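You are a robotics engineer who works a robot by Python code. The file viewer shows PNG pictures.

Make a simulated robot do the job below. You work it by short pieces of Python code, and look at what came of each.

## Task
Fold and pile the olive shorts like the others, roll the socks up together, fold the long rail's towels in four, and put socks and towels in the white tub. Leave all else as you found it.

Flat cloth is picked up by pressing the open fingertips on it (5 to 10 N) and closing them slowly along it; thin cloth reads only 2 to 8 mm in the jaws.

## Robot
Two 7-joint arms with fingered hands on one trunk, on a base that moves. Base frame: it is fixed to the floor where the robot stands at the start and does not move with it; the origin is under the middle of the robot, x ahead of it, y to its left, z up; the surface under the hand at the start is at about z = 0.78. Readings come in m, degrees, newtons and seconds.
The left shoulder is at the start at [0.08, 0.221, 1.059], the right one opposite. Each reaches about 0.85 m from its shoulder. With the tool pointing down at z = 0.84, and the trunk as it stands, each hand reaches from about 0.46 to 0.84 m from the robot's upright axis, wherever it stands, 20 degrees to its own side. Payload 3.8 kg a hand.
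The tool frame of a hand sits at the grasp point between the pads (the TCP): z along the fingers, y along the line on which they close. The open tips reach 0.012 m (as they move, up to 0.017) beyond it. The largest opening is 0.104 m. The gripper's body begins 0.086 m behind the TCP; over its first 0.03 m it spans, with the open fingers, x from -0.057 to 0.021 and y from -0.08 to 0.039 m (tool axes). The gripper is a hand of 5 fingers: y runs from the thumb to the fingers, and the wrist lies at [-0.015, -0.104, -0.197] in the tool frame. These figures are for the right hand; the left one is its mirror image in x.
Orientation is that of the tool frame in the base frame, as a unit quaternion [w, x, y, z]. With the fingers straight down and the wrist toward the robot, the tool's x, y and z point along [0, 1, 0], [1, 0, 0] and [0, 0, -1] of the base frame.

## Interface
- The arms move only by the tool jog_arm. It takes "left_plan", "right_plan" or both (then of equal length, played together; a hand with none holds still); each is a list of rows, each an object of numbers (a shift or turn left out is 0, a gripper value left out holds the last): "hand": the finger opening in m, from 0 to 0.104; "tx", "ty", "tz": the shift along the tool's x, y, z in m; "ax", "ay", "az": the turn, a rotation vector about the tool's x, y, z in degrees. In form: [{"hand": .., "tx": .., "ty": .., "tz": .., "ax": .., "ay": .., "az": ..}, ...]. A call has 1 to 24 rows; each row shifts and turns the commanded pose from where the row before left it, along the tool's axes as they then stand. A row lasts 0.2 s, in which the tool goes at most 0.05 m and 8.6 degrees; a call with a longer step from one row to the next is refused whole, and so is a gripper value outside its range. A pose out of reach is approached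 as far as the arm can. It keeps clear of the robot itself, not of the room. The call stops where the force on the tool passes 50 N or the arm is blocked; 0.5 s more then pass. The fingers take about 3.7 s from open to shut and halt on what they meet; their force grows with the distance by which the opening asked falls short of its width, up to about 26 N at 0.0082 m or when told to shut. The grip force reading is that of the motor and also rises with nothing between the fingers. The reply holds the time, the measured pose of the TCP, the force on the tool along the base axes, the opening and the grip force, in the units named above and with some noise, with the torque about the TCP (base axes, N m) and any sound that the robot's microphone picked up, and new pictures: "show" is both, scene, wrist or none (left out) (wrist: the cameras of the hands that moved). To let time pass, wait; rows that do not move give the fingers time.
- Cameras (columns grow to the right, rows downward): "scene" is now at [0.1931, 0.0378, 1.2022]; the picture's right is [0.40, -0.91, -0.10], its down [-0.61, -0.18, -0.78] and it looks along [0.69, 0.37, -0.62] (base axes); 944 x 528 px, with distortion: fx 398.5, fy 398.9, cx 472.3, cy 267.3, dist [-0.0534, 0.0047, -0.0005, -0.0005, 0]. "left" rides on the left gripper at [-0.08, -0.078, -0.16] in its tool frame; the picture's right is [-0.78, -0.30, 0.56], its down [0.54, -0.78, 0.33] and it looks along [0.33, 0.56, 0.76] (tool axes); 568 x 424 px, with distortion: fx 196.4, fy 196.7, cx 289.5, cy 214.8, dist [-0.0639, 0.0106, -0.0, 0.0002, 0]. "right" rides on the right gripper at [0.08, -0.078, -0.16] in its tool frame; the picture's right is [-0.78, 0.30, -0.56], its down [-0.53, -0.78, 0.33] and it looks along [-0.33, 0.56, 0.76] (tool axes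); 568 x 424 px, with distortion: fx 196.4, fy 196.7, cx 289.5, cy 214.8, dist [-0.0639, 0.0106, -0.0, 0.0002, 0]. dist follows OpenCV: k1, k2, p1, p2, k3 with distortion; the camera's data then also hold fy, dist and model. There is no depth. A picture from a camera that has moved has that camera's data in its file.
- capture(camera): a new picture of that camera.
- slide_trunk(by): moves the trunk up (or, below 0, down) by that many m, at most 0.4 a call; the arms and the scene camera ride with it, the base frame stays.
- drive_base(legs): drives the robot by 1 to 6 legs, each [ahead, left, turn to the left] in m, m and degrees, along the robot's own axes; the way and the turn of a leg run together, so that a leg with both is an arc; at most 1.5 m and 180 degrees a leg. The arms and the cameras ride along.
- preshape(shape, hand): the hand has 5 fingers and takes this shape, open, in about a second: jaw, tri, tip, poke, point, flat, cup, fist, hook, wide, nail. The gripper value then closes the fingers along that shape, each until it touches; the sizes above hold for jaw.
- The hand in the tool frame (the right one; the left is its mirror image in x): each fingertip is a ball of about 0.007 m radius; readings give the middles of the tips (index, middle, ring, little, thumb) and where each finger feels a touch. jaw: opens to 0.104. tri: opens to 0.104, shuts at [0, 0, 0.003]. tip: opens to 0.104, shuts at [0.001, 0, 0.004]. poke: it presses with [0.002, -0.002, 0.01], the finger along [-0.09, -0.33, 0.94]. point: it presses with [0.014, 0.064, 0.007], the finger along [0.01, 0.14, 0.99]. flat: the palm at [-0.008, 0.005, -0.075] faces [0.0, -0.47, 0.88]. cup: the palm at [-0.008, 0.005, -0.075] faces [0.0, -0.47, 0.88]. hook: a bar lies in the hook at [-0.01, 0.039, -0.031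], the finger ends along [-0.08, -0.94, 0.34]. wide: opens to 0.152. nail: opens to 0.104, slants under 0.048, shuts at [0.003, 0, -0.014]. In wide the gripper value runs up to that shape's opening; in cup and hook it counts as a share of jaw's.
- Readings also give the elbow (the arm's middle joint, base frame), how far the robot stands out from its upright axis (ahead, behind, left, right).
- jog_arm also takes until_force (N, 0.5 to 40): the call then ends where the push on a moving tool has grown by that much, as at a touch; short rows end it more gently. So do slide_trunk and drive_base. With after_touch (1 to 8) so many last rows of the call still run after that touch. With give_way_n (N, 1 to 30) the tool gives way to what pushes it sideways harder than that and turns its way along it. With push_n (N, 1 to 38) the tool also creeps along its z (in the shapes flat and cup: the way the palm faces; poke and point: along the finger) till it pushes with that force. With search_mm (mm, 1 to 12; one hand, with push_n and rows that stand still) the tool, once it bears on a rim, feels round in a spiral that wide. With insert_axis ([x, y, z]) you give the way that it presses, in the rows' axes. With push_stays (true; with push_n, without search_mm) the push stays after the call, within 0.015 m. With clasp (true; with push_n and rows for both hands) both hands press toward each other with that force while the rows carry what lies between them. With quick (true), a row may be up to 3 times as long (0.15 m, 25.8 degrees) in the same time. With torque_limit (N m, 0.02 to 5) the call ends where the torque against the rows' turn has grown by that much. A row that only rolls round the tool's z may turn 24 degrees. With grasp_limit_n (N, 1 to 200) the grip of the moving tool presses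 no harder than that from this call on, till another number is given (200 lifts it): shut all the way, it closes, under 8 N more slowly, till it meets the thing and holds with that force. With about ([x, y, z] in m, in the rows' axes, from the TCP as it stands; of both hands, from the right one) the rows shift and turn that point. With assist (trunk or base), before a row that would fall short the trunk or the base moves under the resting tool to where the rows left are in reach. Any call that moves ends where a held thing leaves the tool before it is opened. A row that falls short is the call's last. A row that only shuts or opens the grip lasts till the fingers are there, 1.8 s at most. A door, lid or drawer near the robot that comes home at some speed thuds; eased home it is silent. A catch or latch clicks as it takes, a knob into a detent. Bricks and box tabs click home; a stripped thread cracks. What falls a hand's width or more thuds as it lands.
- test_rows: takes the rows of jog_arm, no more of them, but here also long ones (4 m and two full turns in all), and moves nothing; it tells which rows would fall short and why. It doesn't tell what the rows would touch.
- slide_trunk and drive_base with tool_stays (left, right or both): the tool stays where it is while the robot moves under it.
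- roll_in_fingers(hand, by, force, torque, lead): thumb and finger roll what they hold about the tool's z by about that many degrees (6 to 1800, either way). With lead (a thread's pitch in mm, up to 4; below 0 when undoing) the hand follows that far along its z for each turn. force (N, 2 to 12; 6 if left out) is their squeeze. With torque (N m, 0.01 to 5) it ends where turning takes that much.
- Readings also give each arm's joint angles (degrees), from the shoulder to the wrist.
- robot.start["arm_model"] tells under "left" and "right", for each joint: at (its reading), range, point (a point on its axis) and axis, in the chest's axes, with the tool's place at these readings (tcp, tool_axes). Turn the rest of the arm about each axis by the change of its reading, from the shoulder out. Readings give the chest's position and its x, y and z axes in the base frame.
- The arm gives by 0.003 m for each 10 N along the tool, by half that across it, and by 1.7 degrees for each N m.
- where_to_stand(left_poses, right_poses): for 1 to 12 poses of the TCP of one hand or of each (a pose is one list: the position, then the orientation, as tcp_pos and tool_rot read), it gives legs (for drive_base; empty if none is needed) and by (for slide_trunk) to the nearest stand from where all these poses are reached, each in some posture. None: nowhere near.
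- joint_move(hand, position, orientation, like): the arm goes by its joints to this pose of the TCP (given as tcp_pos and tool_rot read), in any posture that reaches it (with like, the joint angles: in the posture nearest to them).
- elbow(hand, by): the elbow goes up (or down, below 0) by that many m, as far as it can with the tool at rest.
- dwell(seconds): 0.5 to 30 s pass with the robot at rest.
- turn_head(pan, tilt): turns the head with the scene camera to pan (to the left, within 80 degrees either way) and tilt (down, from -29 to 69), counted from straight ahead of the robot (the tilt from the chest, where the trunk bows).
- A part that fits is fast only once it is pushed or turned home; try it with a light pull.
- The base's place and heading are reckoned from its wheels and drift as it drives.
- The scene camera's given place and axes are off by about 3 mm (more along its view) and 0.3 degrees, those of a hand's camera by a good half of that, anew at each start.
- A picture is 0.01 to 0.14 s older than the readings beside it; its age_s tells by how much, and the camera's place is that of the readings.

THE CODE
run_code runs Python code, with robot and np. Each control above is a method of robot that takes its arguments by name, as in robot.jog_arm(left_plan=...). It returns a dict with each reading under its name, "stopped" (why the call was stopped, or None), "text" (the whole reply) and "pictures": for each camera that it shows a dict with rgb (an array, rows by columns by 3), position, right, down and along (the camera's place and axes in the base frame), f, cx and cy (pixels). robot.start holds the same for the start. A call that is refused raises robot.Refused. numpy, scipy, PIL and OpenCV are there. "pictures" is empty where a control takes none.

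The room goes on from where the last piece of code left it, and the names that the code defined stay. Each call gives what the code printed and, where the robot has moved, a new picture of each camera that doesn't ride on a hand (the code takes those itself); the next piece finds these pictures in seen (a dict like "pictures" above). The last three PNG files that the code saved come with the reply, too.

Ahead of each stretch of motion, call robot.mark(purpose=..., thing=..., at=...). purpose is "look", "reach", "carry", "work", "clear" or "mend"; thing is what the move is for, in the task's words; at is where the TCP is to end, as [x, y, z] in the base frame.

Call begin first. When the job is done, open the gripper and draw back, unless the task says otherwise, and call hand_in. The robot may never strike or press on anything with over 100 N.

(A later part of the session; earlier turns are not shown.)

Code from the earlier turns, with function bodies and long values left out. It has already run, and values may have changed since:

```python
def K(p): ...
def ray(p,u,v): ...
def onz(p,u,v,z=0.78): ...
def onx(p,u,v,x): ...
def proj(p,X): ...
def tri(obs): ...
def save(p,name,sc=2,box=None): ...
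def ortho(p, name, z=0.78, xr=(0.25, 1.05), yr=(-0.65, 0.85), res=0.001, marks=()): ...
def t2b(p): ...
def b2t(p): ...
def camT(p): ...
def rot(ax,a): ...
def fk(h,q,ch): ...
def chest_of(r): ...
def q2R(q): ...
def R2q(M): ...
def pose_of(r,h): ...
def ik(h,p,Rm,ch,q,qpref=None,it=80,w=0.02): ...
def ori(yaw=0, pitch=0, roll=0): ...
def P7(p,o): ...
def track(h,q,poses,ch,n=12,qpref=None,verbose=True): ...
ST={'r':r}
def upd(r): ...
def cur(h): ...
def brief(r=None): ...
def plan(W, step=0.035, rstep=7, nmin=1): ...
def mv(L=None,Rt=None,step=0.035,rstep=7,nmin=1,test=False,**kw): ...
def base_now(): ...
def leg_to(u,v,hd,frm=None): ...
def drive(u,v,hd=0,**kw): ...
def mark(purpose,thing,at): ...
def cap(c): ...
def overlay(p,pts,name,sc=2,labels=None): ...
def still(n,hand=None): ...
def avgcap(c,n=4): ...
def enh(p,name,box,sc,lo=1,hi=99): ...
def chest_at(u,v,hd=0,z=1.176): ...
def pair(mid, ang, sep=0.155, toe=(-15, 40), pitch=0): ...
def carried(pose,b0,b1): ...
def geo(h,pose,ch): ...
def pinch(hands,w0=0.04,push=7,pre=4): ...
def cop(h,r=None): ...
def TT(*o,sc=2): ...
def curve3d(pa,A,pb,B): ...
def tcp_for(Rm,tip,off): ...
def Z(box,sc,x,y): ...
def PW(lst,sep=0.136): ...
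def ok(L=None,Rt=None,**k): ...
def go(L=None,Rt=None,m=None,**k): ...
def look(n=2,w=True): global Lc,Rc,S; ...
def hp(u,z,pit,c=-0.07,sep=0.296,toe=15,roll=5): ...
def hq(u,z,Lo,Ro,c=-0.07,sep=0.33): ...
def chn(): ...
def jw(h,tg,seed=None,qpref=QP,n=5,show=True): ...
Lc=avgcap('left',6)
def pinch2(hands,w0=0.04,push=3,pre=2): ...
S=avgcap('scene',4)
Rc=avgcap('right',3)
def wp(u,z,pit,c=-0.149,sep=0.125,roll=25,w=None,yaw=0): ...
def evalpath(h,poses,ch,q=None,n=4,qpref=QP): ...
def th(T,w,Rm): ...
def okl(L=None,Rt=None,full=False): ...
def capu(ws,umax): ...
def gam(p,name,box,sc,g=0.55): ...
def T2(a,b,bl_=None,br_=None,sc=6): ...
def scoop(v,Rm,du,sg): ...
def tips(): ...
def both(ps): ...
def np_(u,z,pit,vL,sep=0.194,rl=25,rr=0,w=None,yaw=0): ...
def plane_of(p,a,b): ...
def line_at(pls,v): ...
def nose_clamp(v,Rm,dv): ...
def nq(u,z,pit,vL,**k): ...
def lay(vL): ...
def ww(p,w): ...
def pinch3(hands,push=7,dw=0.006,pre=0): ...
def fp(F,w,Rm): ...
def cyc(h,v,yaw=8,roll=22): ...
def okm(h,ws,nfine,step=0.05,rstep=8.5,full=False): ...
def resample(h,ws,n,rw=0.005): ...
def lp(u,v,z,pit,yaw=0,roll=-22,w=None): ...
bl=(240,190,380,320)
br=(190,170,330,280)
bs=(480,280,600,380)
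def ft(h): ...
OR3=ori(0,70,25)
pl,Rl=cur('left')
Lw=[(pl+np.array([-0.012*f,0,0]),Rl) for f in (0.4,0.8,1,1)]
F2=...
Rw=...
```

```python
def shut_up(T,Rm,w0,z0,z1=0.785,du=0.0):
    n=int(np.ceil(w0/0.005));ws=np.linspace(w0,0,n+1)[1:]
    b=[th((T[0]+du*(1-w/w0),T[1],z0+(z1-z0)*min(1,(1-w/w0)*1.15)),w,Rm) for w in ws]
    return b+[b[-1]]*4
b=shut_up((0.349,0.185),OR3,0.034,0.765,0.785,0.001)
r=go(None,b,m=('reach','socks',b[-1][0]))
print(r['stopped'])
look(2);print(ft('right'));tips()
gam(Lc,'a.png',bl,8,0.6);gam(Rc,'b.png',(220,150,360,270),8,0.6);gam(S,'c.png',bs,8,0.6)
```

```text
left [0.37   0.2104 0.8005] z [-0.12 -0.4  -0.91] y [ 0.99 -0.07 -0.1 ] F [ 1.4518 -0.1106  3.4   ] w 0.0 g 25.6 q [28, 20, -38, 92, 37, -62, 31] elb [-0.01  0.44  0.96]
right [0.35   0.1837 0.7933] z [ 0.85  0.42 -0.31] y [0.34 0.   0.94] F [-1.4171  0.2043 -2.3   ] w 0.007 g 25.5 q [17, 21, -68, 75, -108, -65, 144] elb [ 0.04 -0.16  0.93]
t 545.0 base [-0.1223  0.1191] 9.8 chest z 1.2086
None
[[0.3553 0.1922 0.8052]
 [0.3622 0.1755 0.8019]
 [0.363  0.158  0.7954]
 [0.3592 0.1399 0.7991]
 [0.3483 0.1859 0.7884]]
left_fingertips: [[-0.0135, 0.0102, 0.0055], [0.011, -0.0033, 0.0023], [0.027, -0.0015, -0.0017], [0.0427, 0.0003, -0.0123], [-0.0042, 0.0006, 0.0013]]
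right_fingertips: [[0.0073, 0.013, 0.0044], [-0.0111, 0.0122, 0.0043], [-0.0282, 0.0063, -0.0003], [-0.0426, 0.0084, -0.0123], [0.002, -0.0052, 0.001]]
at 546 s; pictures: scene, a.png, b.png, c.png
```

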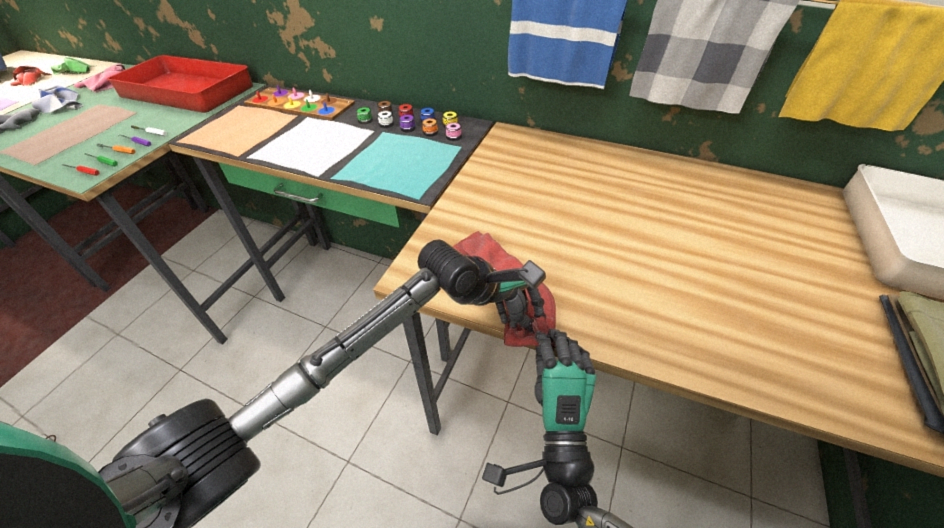

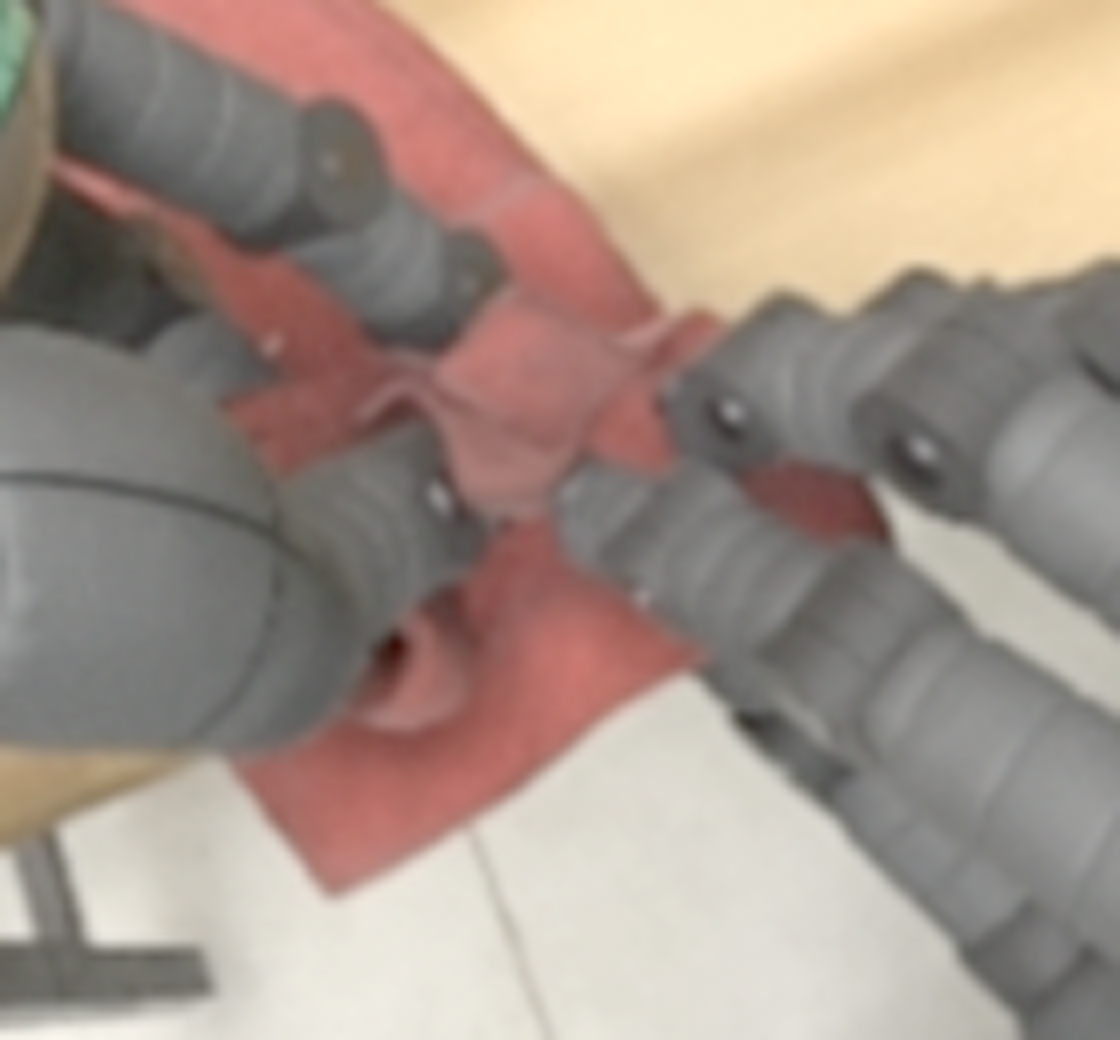

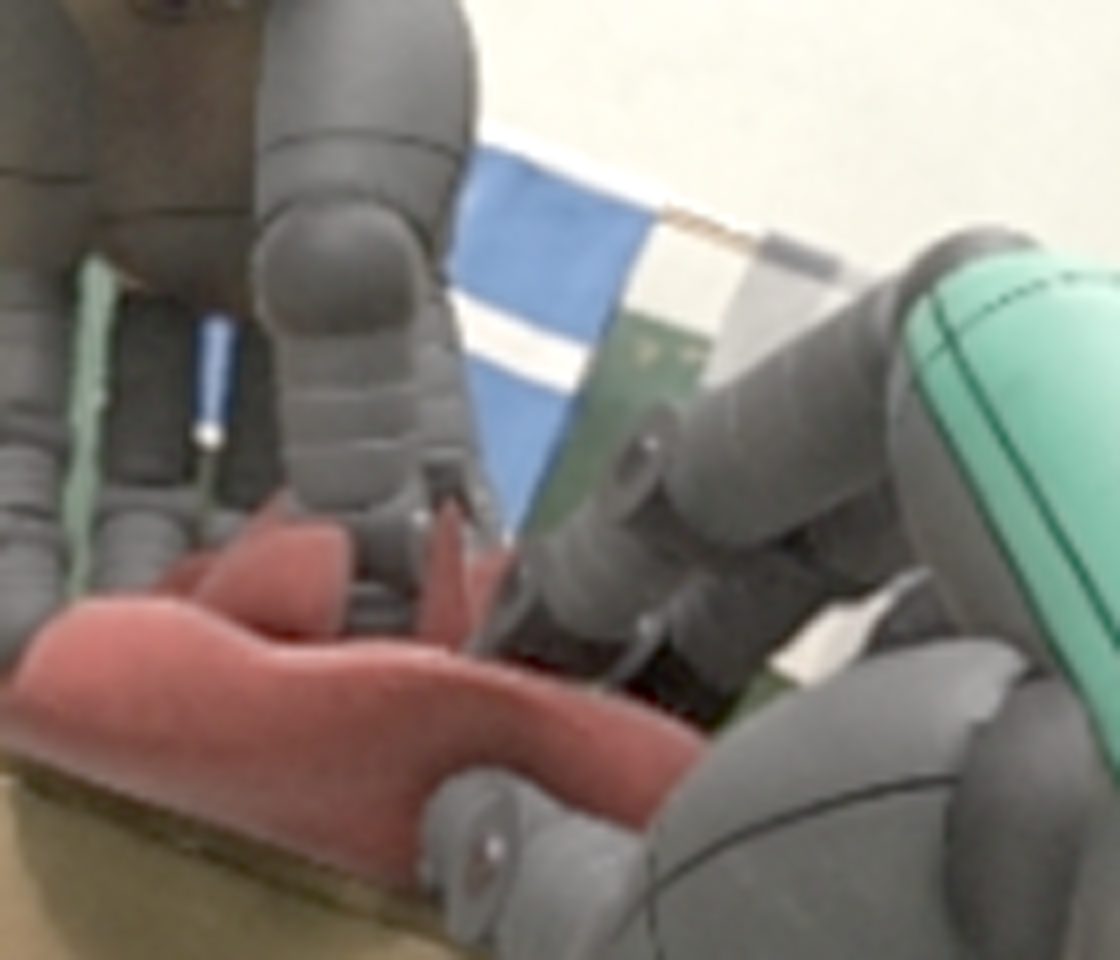

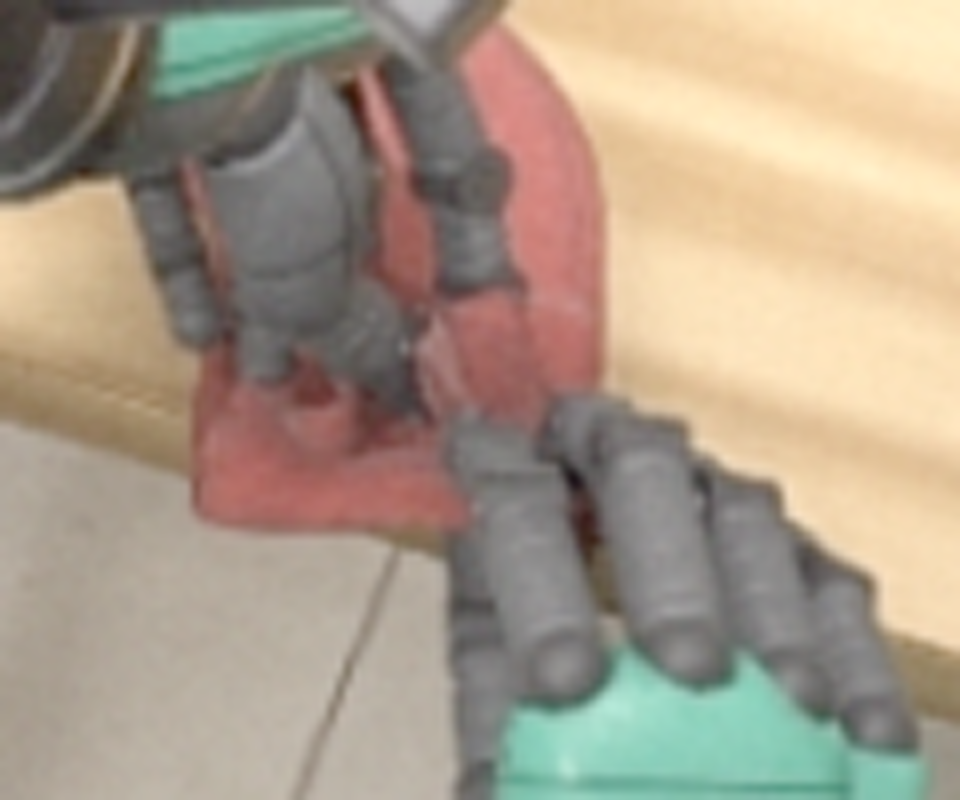

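```python
pl,Rl=cur('left');pr,Rr=cur('right')
mark('clear','socks',(0.33,0.35,0.85))
r=upd(robot.jog_arm(left_plan=[dict(hand=0.022,ty=0.004,tz=-0.002)]+still(1,0.022)));brief();print(r['stopped']);tips()
pl,Rl=cur('left')
Lw=[(pl+np.array([0.006,0.016,0.04]),Rl,0.03),lp(0.375,0.27,0.865,0,-2,-24,0.04),lp(0.35,0.32,0.86,14,0,-24,0.05),lp(0.32,0.36,0.84,30,0,-24,0.05)]
Rw=[(pr,Rr),(pr+np.array([-0.012,0.001,0.002]),ori(-3,69,25)),lp(0.312,0.19,0.797,64,-14,24),lp(0.283,0.195,0.798,58,-26,23)]
print(ok(Lw,Rw,step=0.02,rstep=5))
```

```text
left [0.3739 0.2104 0.8026] z [-0.12 -0.4  -0.91] y [ 0.99 -0.06 -0.1 ] F [ 1.7473 -0.753   4.4   ] w 0.0224 g 0.0 q [29, 20, -38, 92, 37, -62, 31] elb [-0.01  0.44  0.96]
right [0.3497 0.1842 0.7927] z [ 0.85  0.42 -0.31] y [0.34 0.   0.94] F [-1.8796  1.5483 -3.3   ] w 0.0059 g 25.5 q [17, 21, -68, 75, -108, -65, 144] elb [ 0.04 -0.16  0.93]
t 546.7 base [-0.1223  0.1191] 9.8 chest z 1.2086
None
left_fingertips: [[-0.006, 0.0183, 0.003], [0.0102, 0.021, 0.0034], [0.027, 0.0169, -0.0005], [0.0431, 0.0196, -0.0124], [-0.0005, -0.0168, 0.0014]]
right_fingertips: [[0.007, 0.0126, 0.0046], [-0.0123, 0.0123, 0.004], [-0.0274, 0.0035, 0.0014], [-0.0425, 0.0051, -0.0117], [0.002, -0.0052, 0.001]]
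every row is in reach
at 547 s; pictures: scene
```

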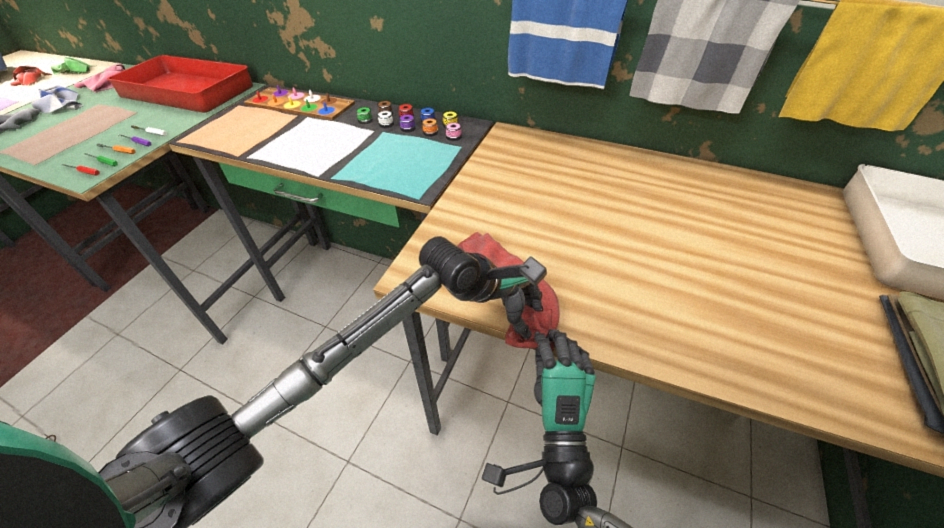

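```python
r=go(Lw,Rw,m=('work','socks',Rw[-1][0]),step=0.02,rstep=5);print(r['stopped'])
look(2);tips()
gam(S,'c.png',(440,220,620,400),6,0.6)
```

```text
left [0.3204 0.3605 0.8386] z [ 0.45 -0.41 -0.79] y [ 0.87 -0.    0.5 ] F [ 1.0279  0.4728 -0.3   ] w 0.0493 g 0.1 q [-5, 47, -19, 112, 44, -13, 17] elb [-0.17  0.54  1.  ]
right [0.2831 0.1944 0.7979] z [ 0.87  0.01 -0.49] y [ 0.48 -0.23  0.85] F [-0.2467  0.1979 -1.6   ] w 0.002 g 25.9 q [4, 5, -62, 80, -97, -82, 117] elb [-0.04 -0.09  0.91]
t 550.2 base [-0.1223  0.1191] 9.8 chest z 1.2086
None
left_fingertips: [[-0.0052, 0.0307, 0.0037], [0.0106, 0.032, 0.0043], [0.0269, 0.0323, -0.0002], [0.0426, 0.0347, -0.0116], [-0.0005, -0.0323, 0.003]]
right_fingertips: [[0.0017, 0.0099, 0.0044], [-0.0131, 0.0131, 0.005], [-0.0283, 0.0031, 0.0007], [-0.0428, 0.0055, -0.0115], [-0.0056, -0.0034, 0.0014]]
at 552 s; pictures: scene, l.png, r.png, c.png
```

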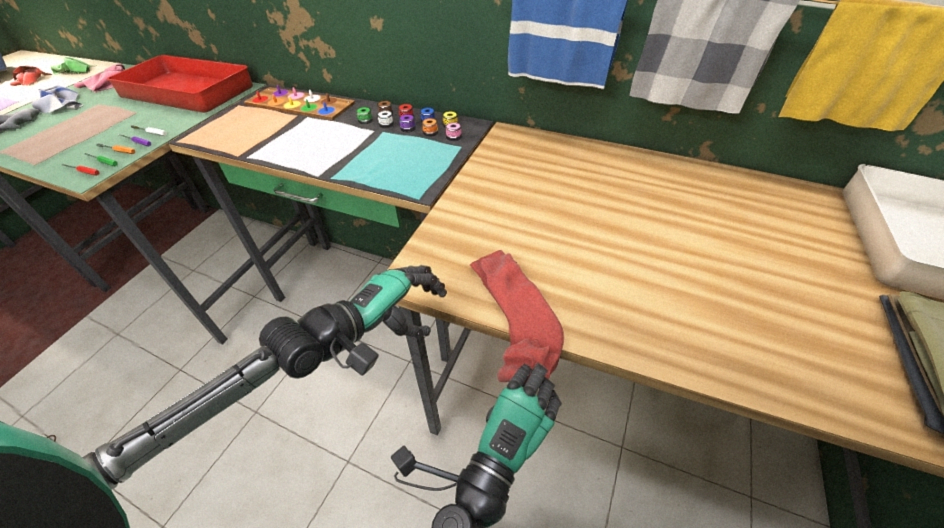

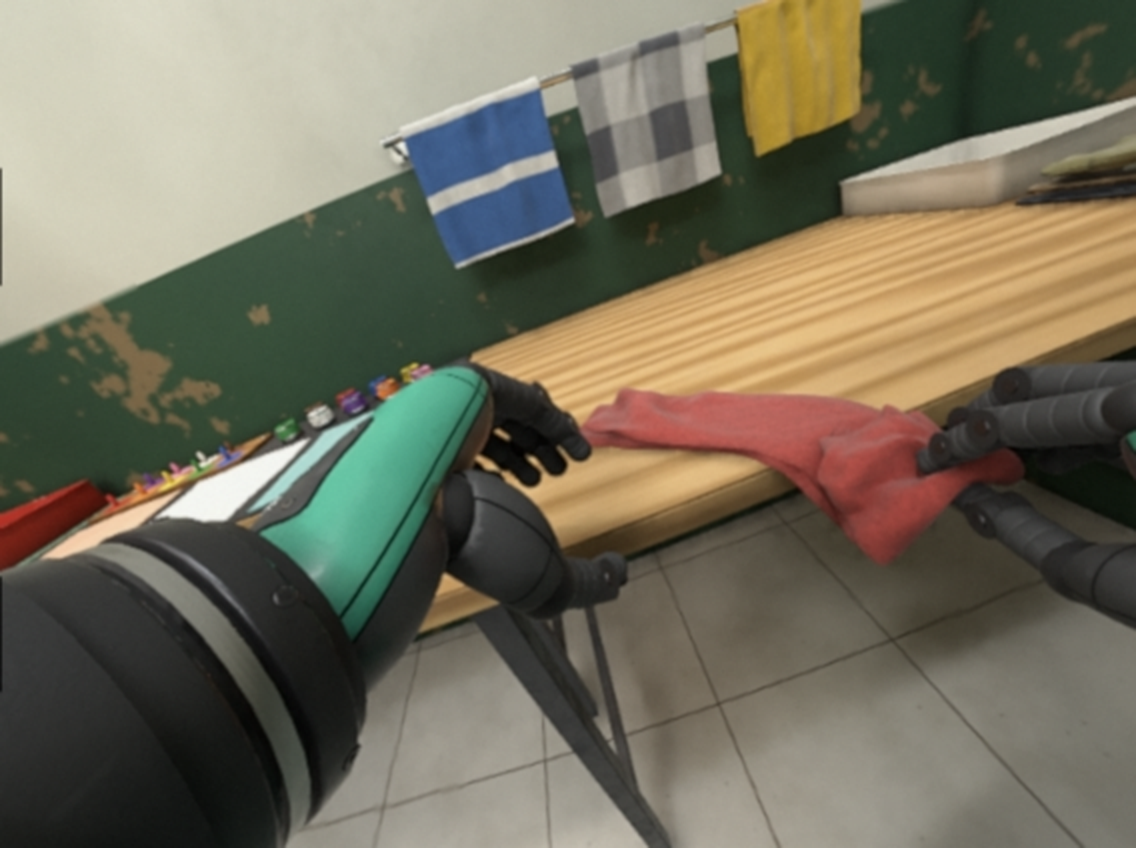

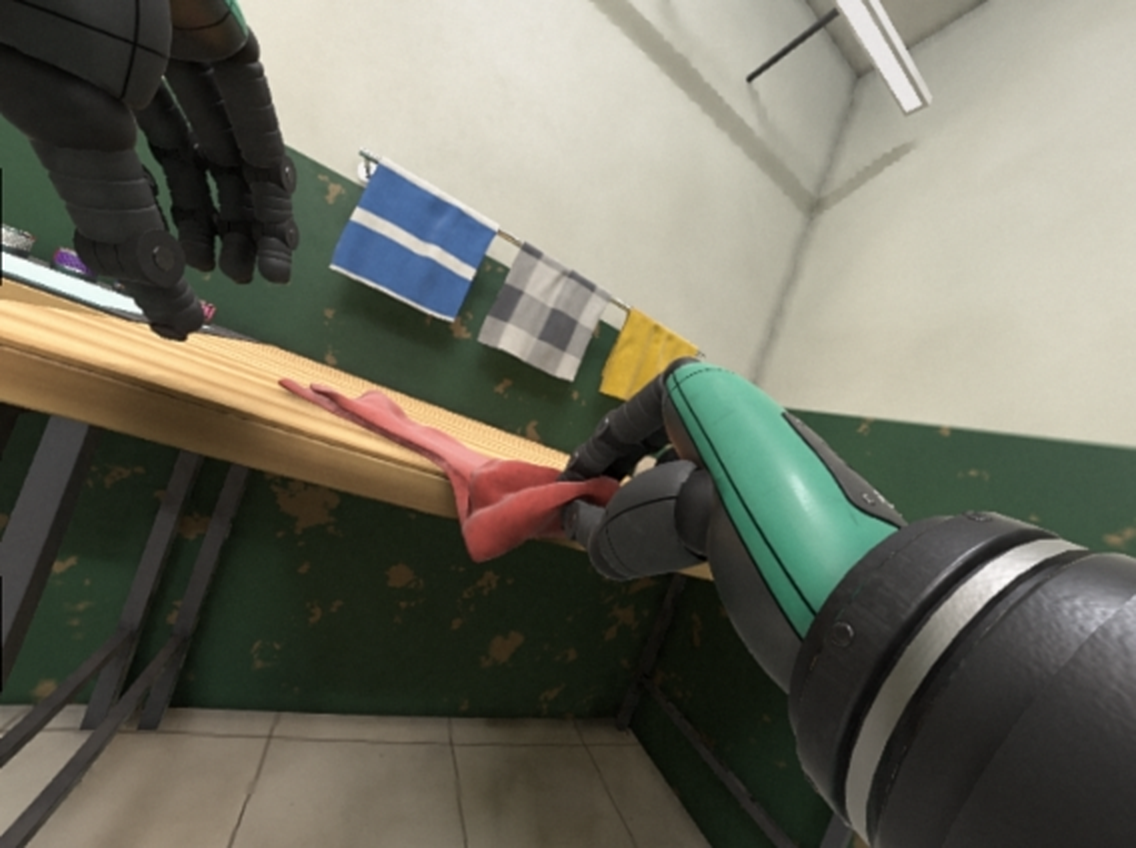

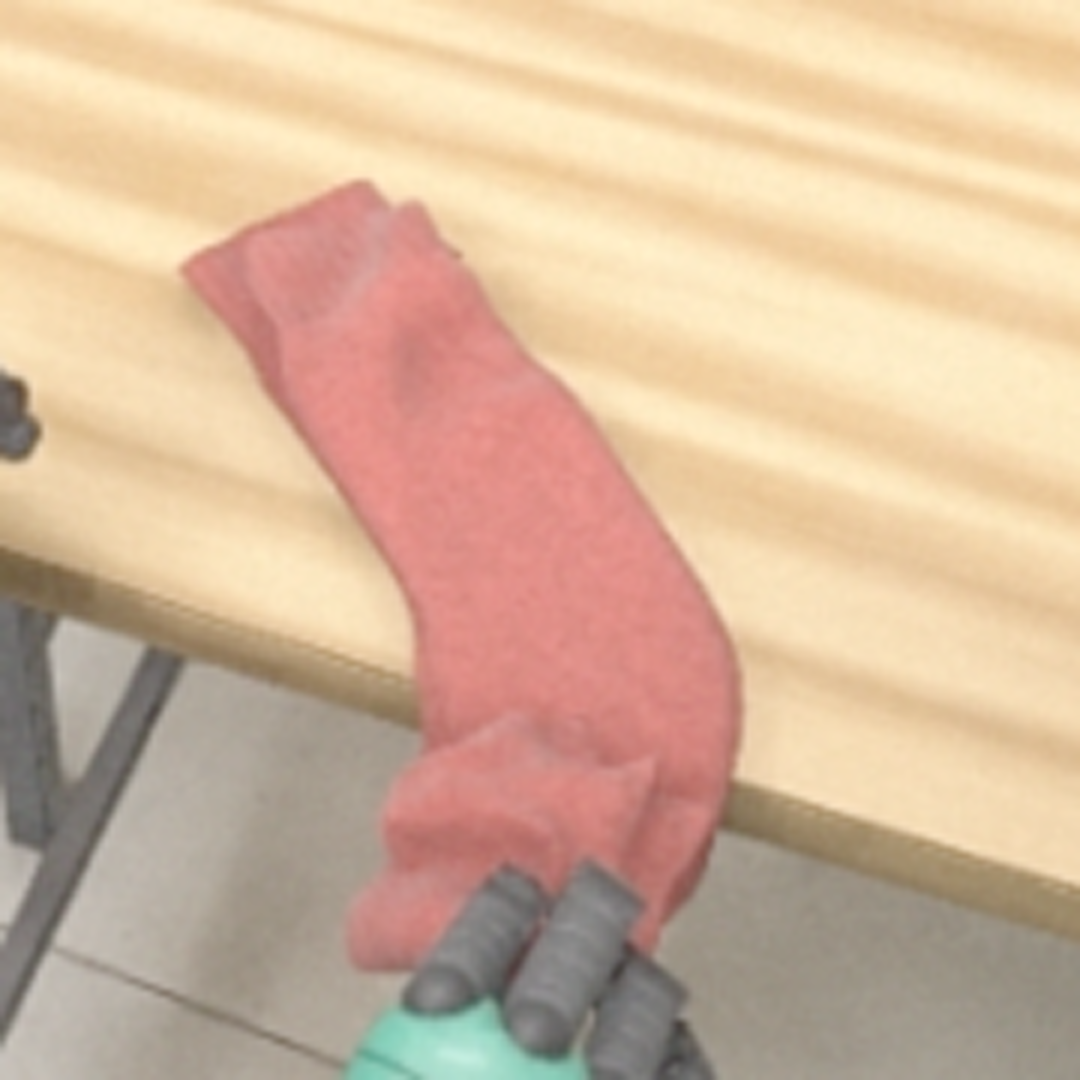

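```python
ortho(S,'o.png',0.785,(0.24,0.58),(0.08,0.42),0.0004)
print(ft('right'))
```

```text
[[0.2919 0.1938 0.8045]
 [0.2924 0.1787 0.8038]
 [0.2822 0.1662 0.7943]
 [0.2712 0.1514 0.7994]
 [0.2821 0.1898 0.7932]]
at 552 s; pictures: o.png
```

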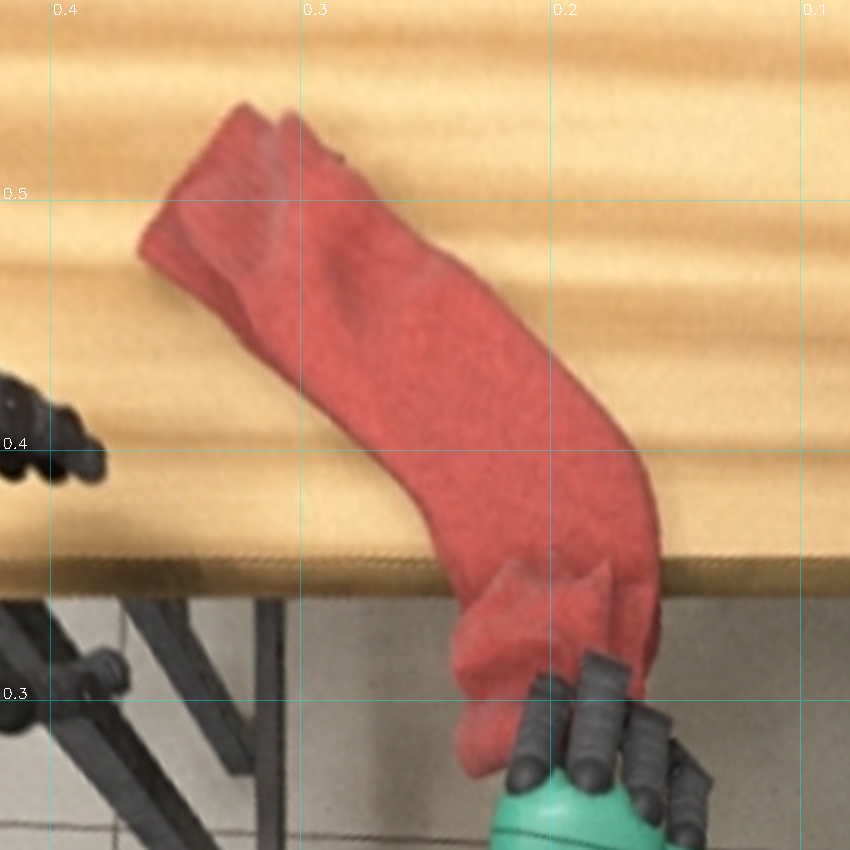

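```python
Rw=[lp(0.288,0.196,0.815,32,-14,22),lp(0.318,0.199,0.834,-6,0,22),lp(0.355,0.203,0.822,-34,7,22),lp(0.371,0.205,0.807,-22,6,24)]
Lw=[lp(0.305,0.36,0.82,42,0,-24,0.056),lp(0.295,0.33,0.80,55,0,-25,0.056),lp(0.295,0.285,0.788,62,0,-25,0.056),lp(0.300,0.255,0.783,65,0,-25,0.056)]
print(ok(Lw,Rw,step=0.014,rstep=6.5))
r=go(Lw,Rw,m=('work','socks',Rw[-1][0]),step=0.014,rstep=6.5);print(r['stopped'])
look(2);tips();print(ft('right'))
gam(S,'c.png',(460,240,620,400),6,0.6)
```

```text
every row is in reach
left [0.2994 0.2541 0.7827] z [ 0.82 -0.42 -0.39] y [ 0.42 -0.    0.91] F [ 0.7671  1.209  -0.6   ] w 0.0549 g 0.1 q [-2, 29, -39, 85, 26, 42, 5] elb [-0.16  0.46  0.94]
right [0.3709 0.2051 0.8089] z [-0.38  0.37 -0.85] y [ 0.92  0.1  -0.37] F [-0.6809  0.4651  2.3   ] w 0.0022 g 25.8 q [35, 15, -40, 87, 34, -76, 54] elb [ 0.12 -0.13  0.97]
t 556.0 base [-0.1223  0.1191] 9.8 chest z 1.209
None
left_fingertips: [[-0.0062, 0.0349, 0.0044], [0.0113, 0.0358, 0.0034], [0.0262, 0.0365, 0.0002], [0.0439, 0.0379, -0.013], [0.0004, -0.0359, 0.0026]]
right_fingertips: [[0.0018, 0.008, 0.0042], [-0.0133, 0.0113, 0.0044], [-0.0283, 0.0031, 0.0007], [-0.0428, 0.0055, -0.0115], [-0.0059, -0.0055, 0.0003]]
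[[0.3768 0.2091 0.803 ]
 [0.3789 0.1955 0.7959]
 [0.3719 0.1795 0.7964]
 [0.378  0.1618 0.8004]
 [0.3654 0.1992 0.8085]]
at 556 s; pictures: scene, l.png, r.png, c.png
```

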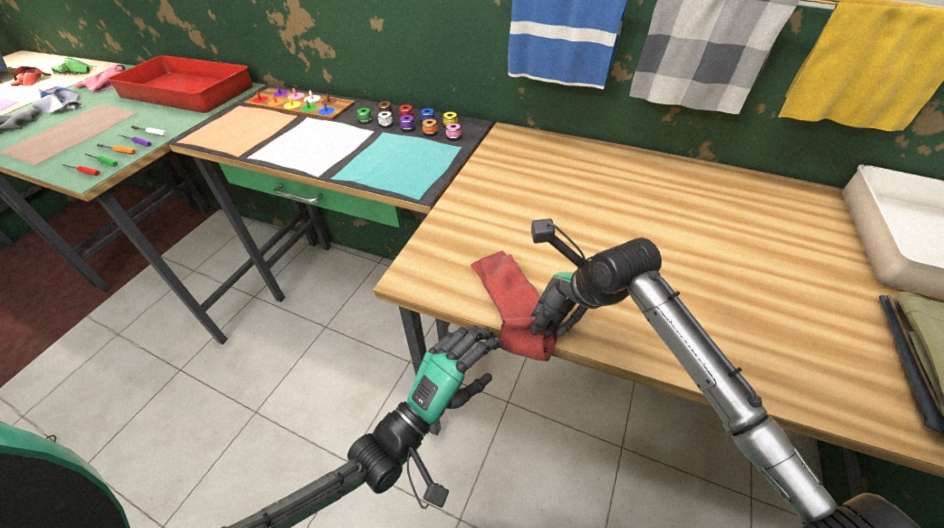

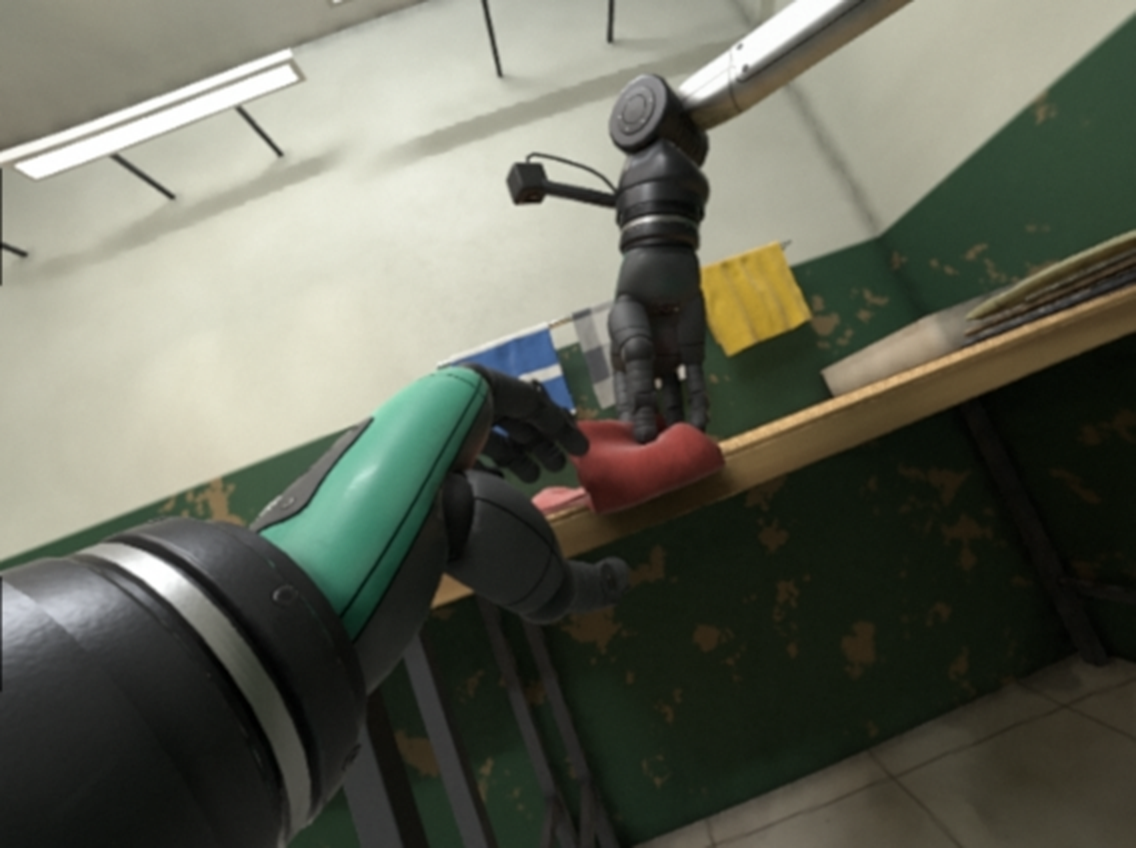

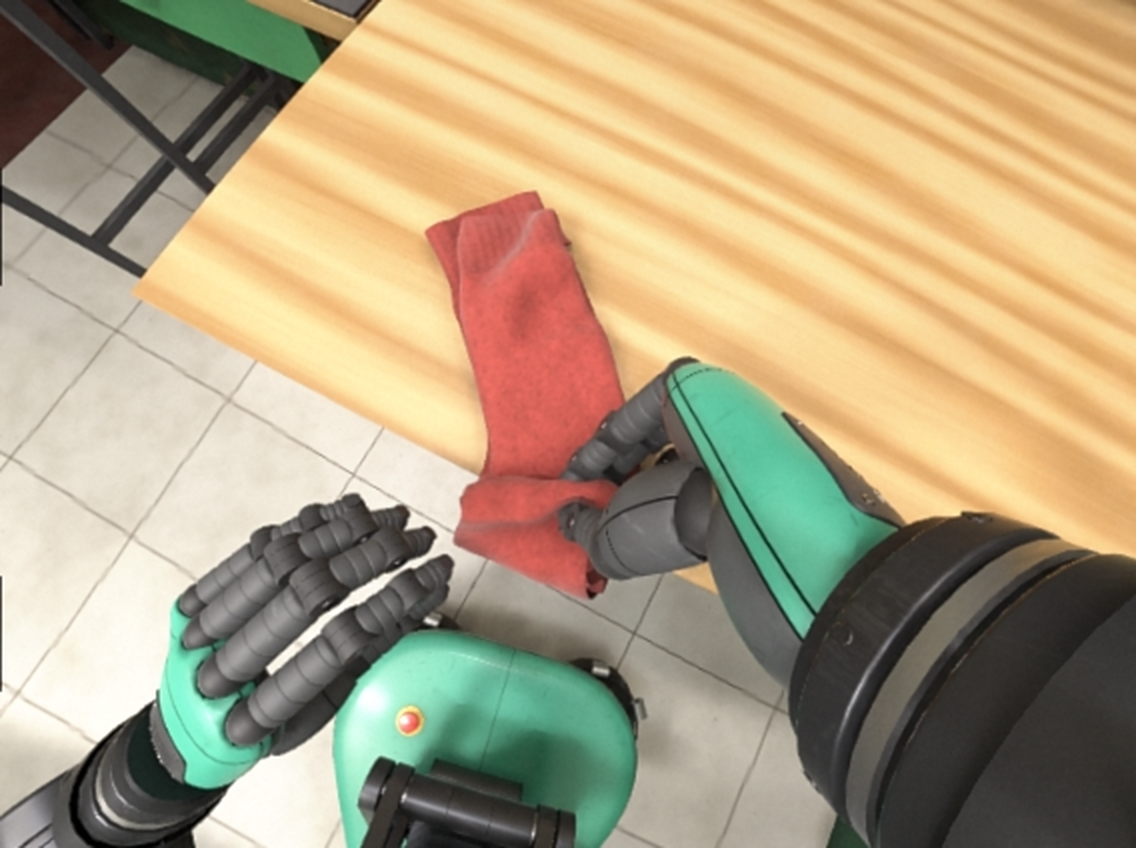

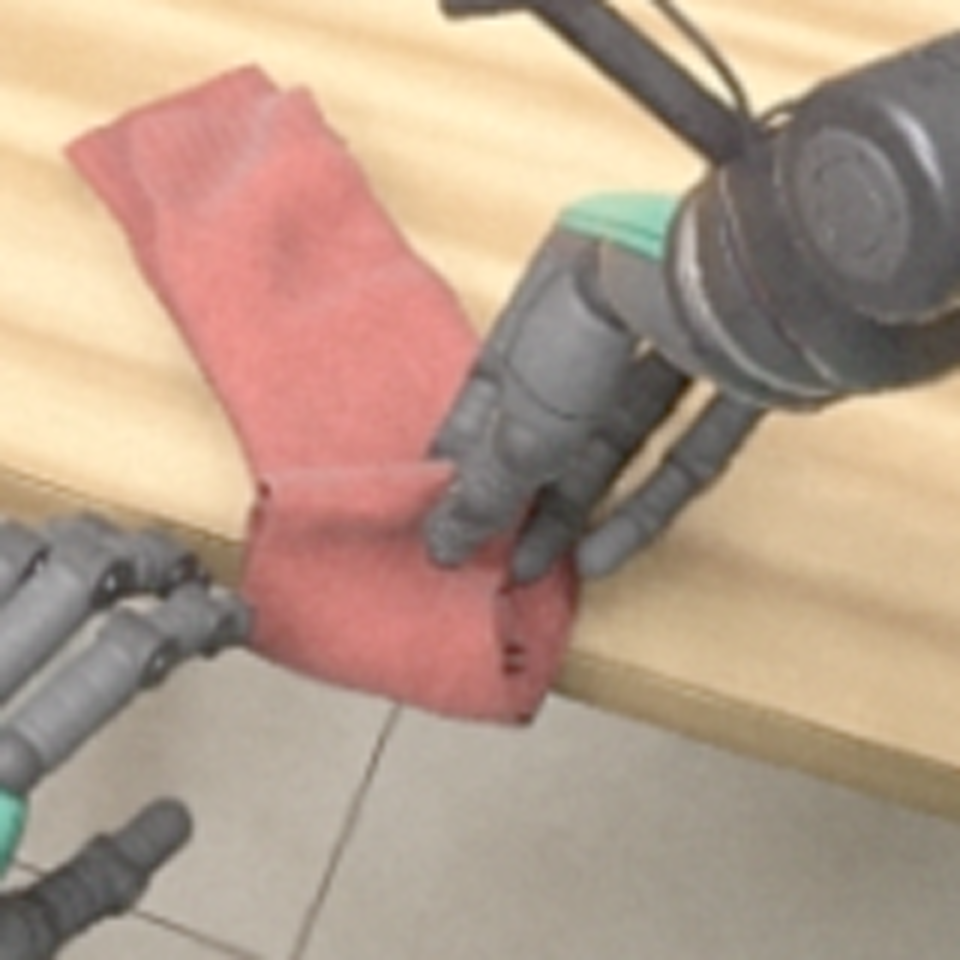

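```python
bl=(260,190,380,300);br=(210,220,330,320);bs=(460,240,620,400)
gam(Lc,'a.png',bl,8,0.6);gam(Rc,'b.png',br,8,0.6)
TT((Lc,597,512),(Rc,455,540),(S,)+Z(bs,6,250,640))
TT((Lc,724,462),(Rc,594,598),(S,)+Z(bs,6,530,722))
TT((Lc,580,422),(Rc,467,488),(S,)+Z(bs,6,262,478))
ortho(Rc,'o.png',0.795,(0.28,0.58),(0.10,0.40),0.0004);
```

```text
[0.3276 0.2502 0.7776] [[-0.3, -2.3], [2.9, -2.0], [-2.0, 1.7]]
   [0.3327 0.1709 0.7774] [[0.7, -1.6], [-0.1, -2.3], [-0.6, 1.1]]
   [0.3517 0.2478 0.8291] [[-4.4, 2.4], [-0.4, 3.9], [3.6, -0.8]]
at 556 s; pictures: a.png, b.png, o.png
```

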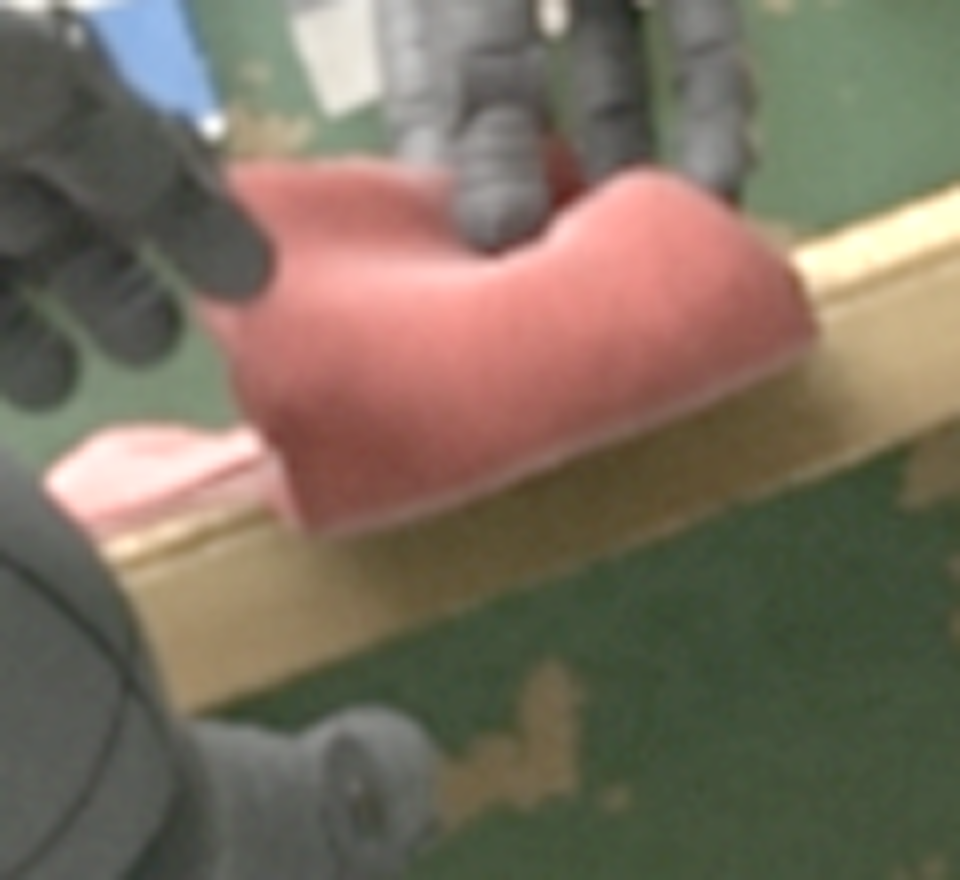

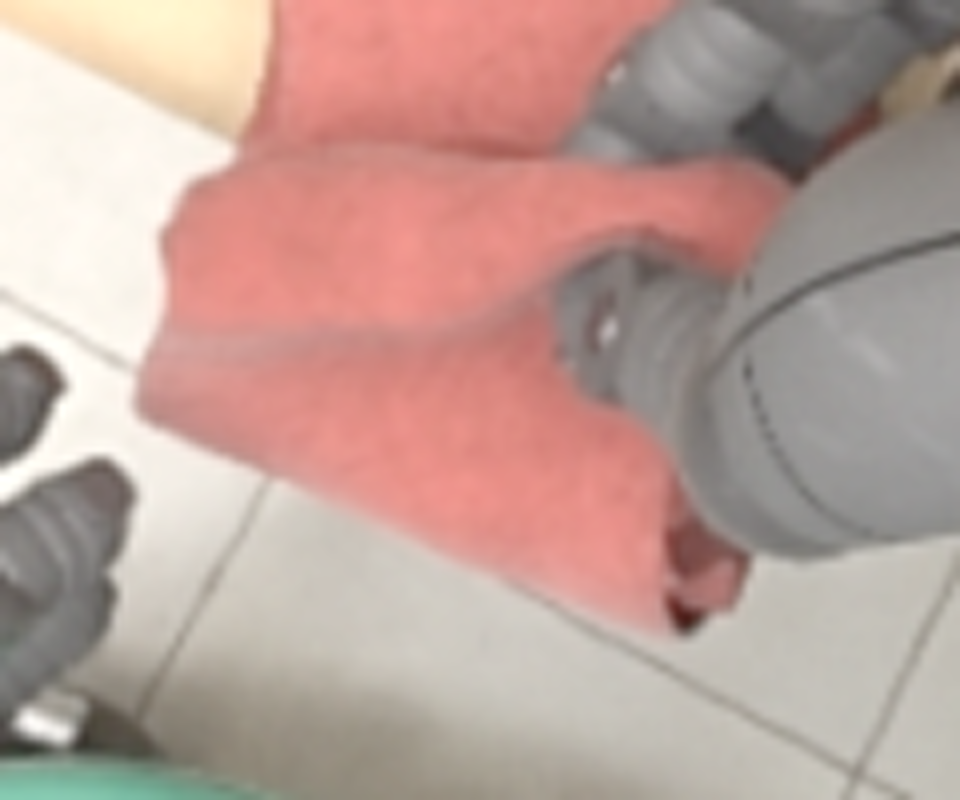

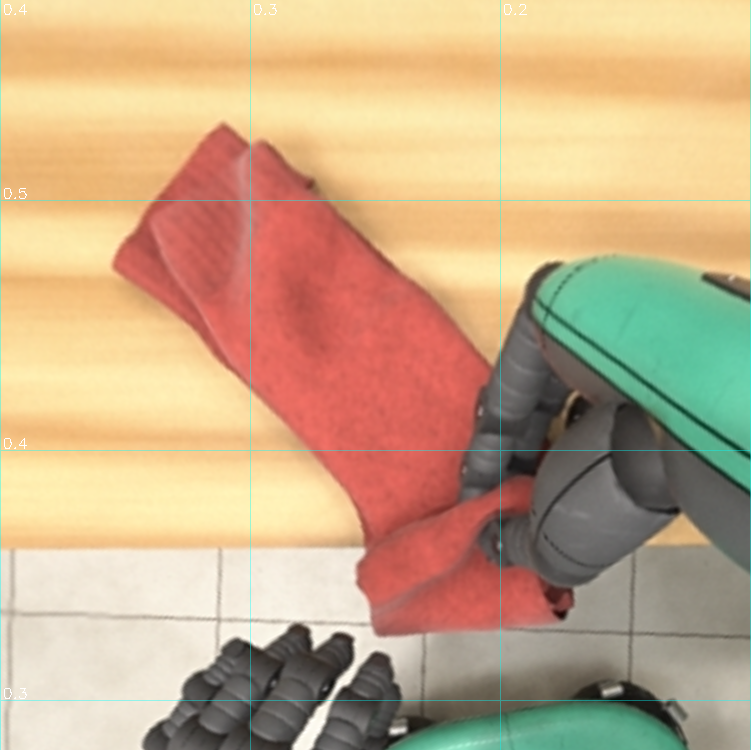

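```python
OL3=ori(0,70,-25)
Lw=[th((0.300,0.244,0.752),0.054,ori(0,66,-25)),th((0.320,0.236,0.757),0.050,ori(0,68,-25)),th((0.338,0.228,0.760),0.047,OL3),th((0.349,0.224,0.762),0.046,OL3)]
Rw=[lp(0.373,0.204,0.808,-22,1,24),lp(0.375,0.203,0.808,-23,-4,24),lp(0.376,0.202,0.808,-24,-8,24),lp(0.376,0.202,0.808,-24,-8,24)]
r=go(Lw,Rw,m=('reach','socks',Lw[-1][0]),step=0.010);print(r['stopped'])
look(2);print(ft('left'));print(ft('right'))
bl=(230,170,380,310);br=(200,210,330,320);bs=(470,280,600,390)
gam(Lc,'a.png',bl,7,0.6);gam(Rc,'b.png',br,7,0.6);gam(S,'c.png',bs,7,0.6)
```

```text
left [0.3573 0.2261 0.7924] z [ 0.85 -0.42 -0.31] y [0.34 0.   0.94] F [-0.7823  2.2086  0.4   ] w 0.0462 g 0.0 q [8, 20, -42, 72, 23, 46, 6] elb [-0.1   0.43  0.93]
right [0.3771 0.2016 0.8071] z [-0.31  0.46 -0.84] y [ 0.91 -0.13 -0.4 ] F [ 1.0805 -0.8262  1.1   ] w 0.0022 g 26.5 q [32, 14, -39, 89, 26, -78, 69] elb [ 0.11 -0.12  0.96]
t 558.1 base [-0.1223  0.1191] 9.8 chest z 1.2089
None
[[0.3678 0.2186 0.8208]
 [0.3755 0.2341 0.8176]
 [0.378  0.2505 0.8166]
 [0.3744 0.2701 0.82  ]
 [0.3496 0.2251 0.7629]]
[[0.3836 0.2041 0.801 ]
 [0.383  0.1911 0.7931]
 [0.3714 0.1766 0.7947]
 [0.3731 0.158  0.7985]
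 [0.3703 0.1973 0.8069]]
at 558 s; pictures: scene, a.png, b.png, c.png
```

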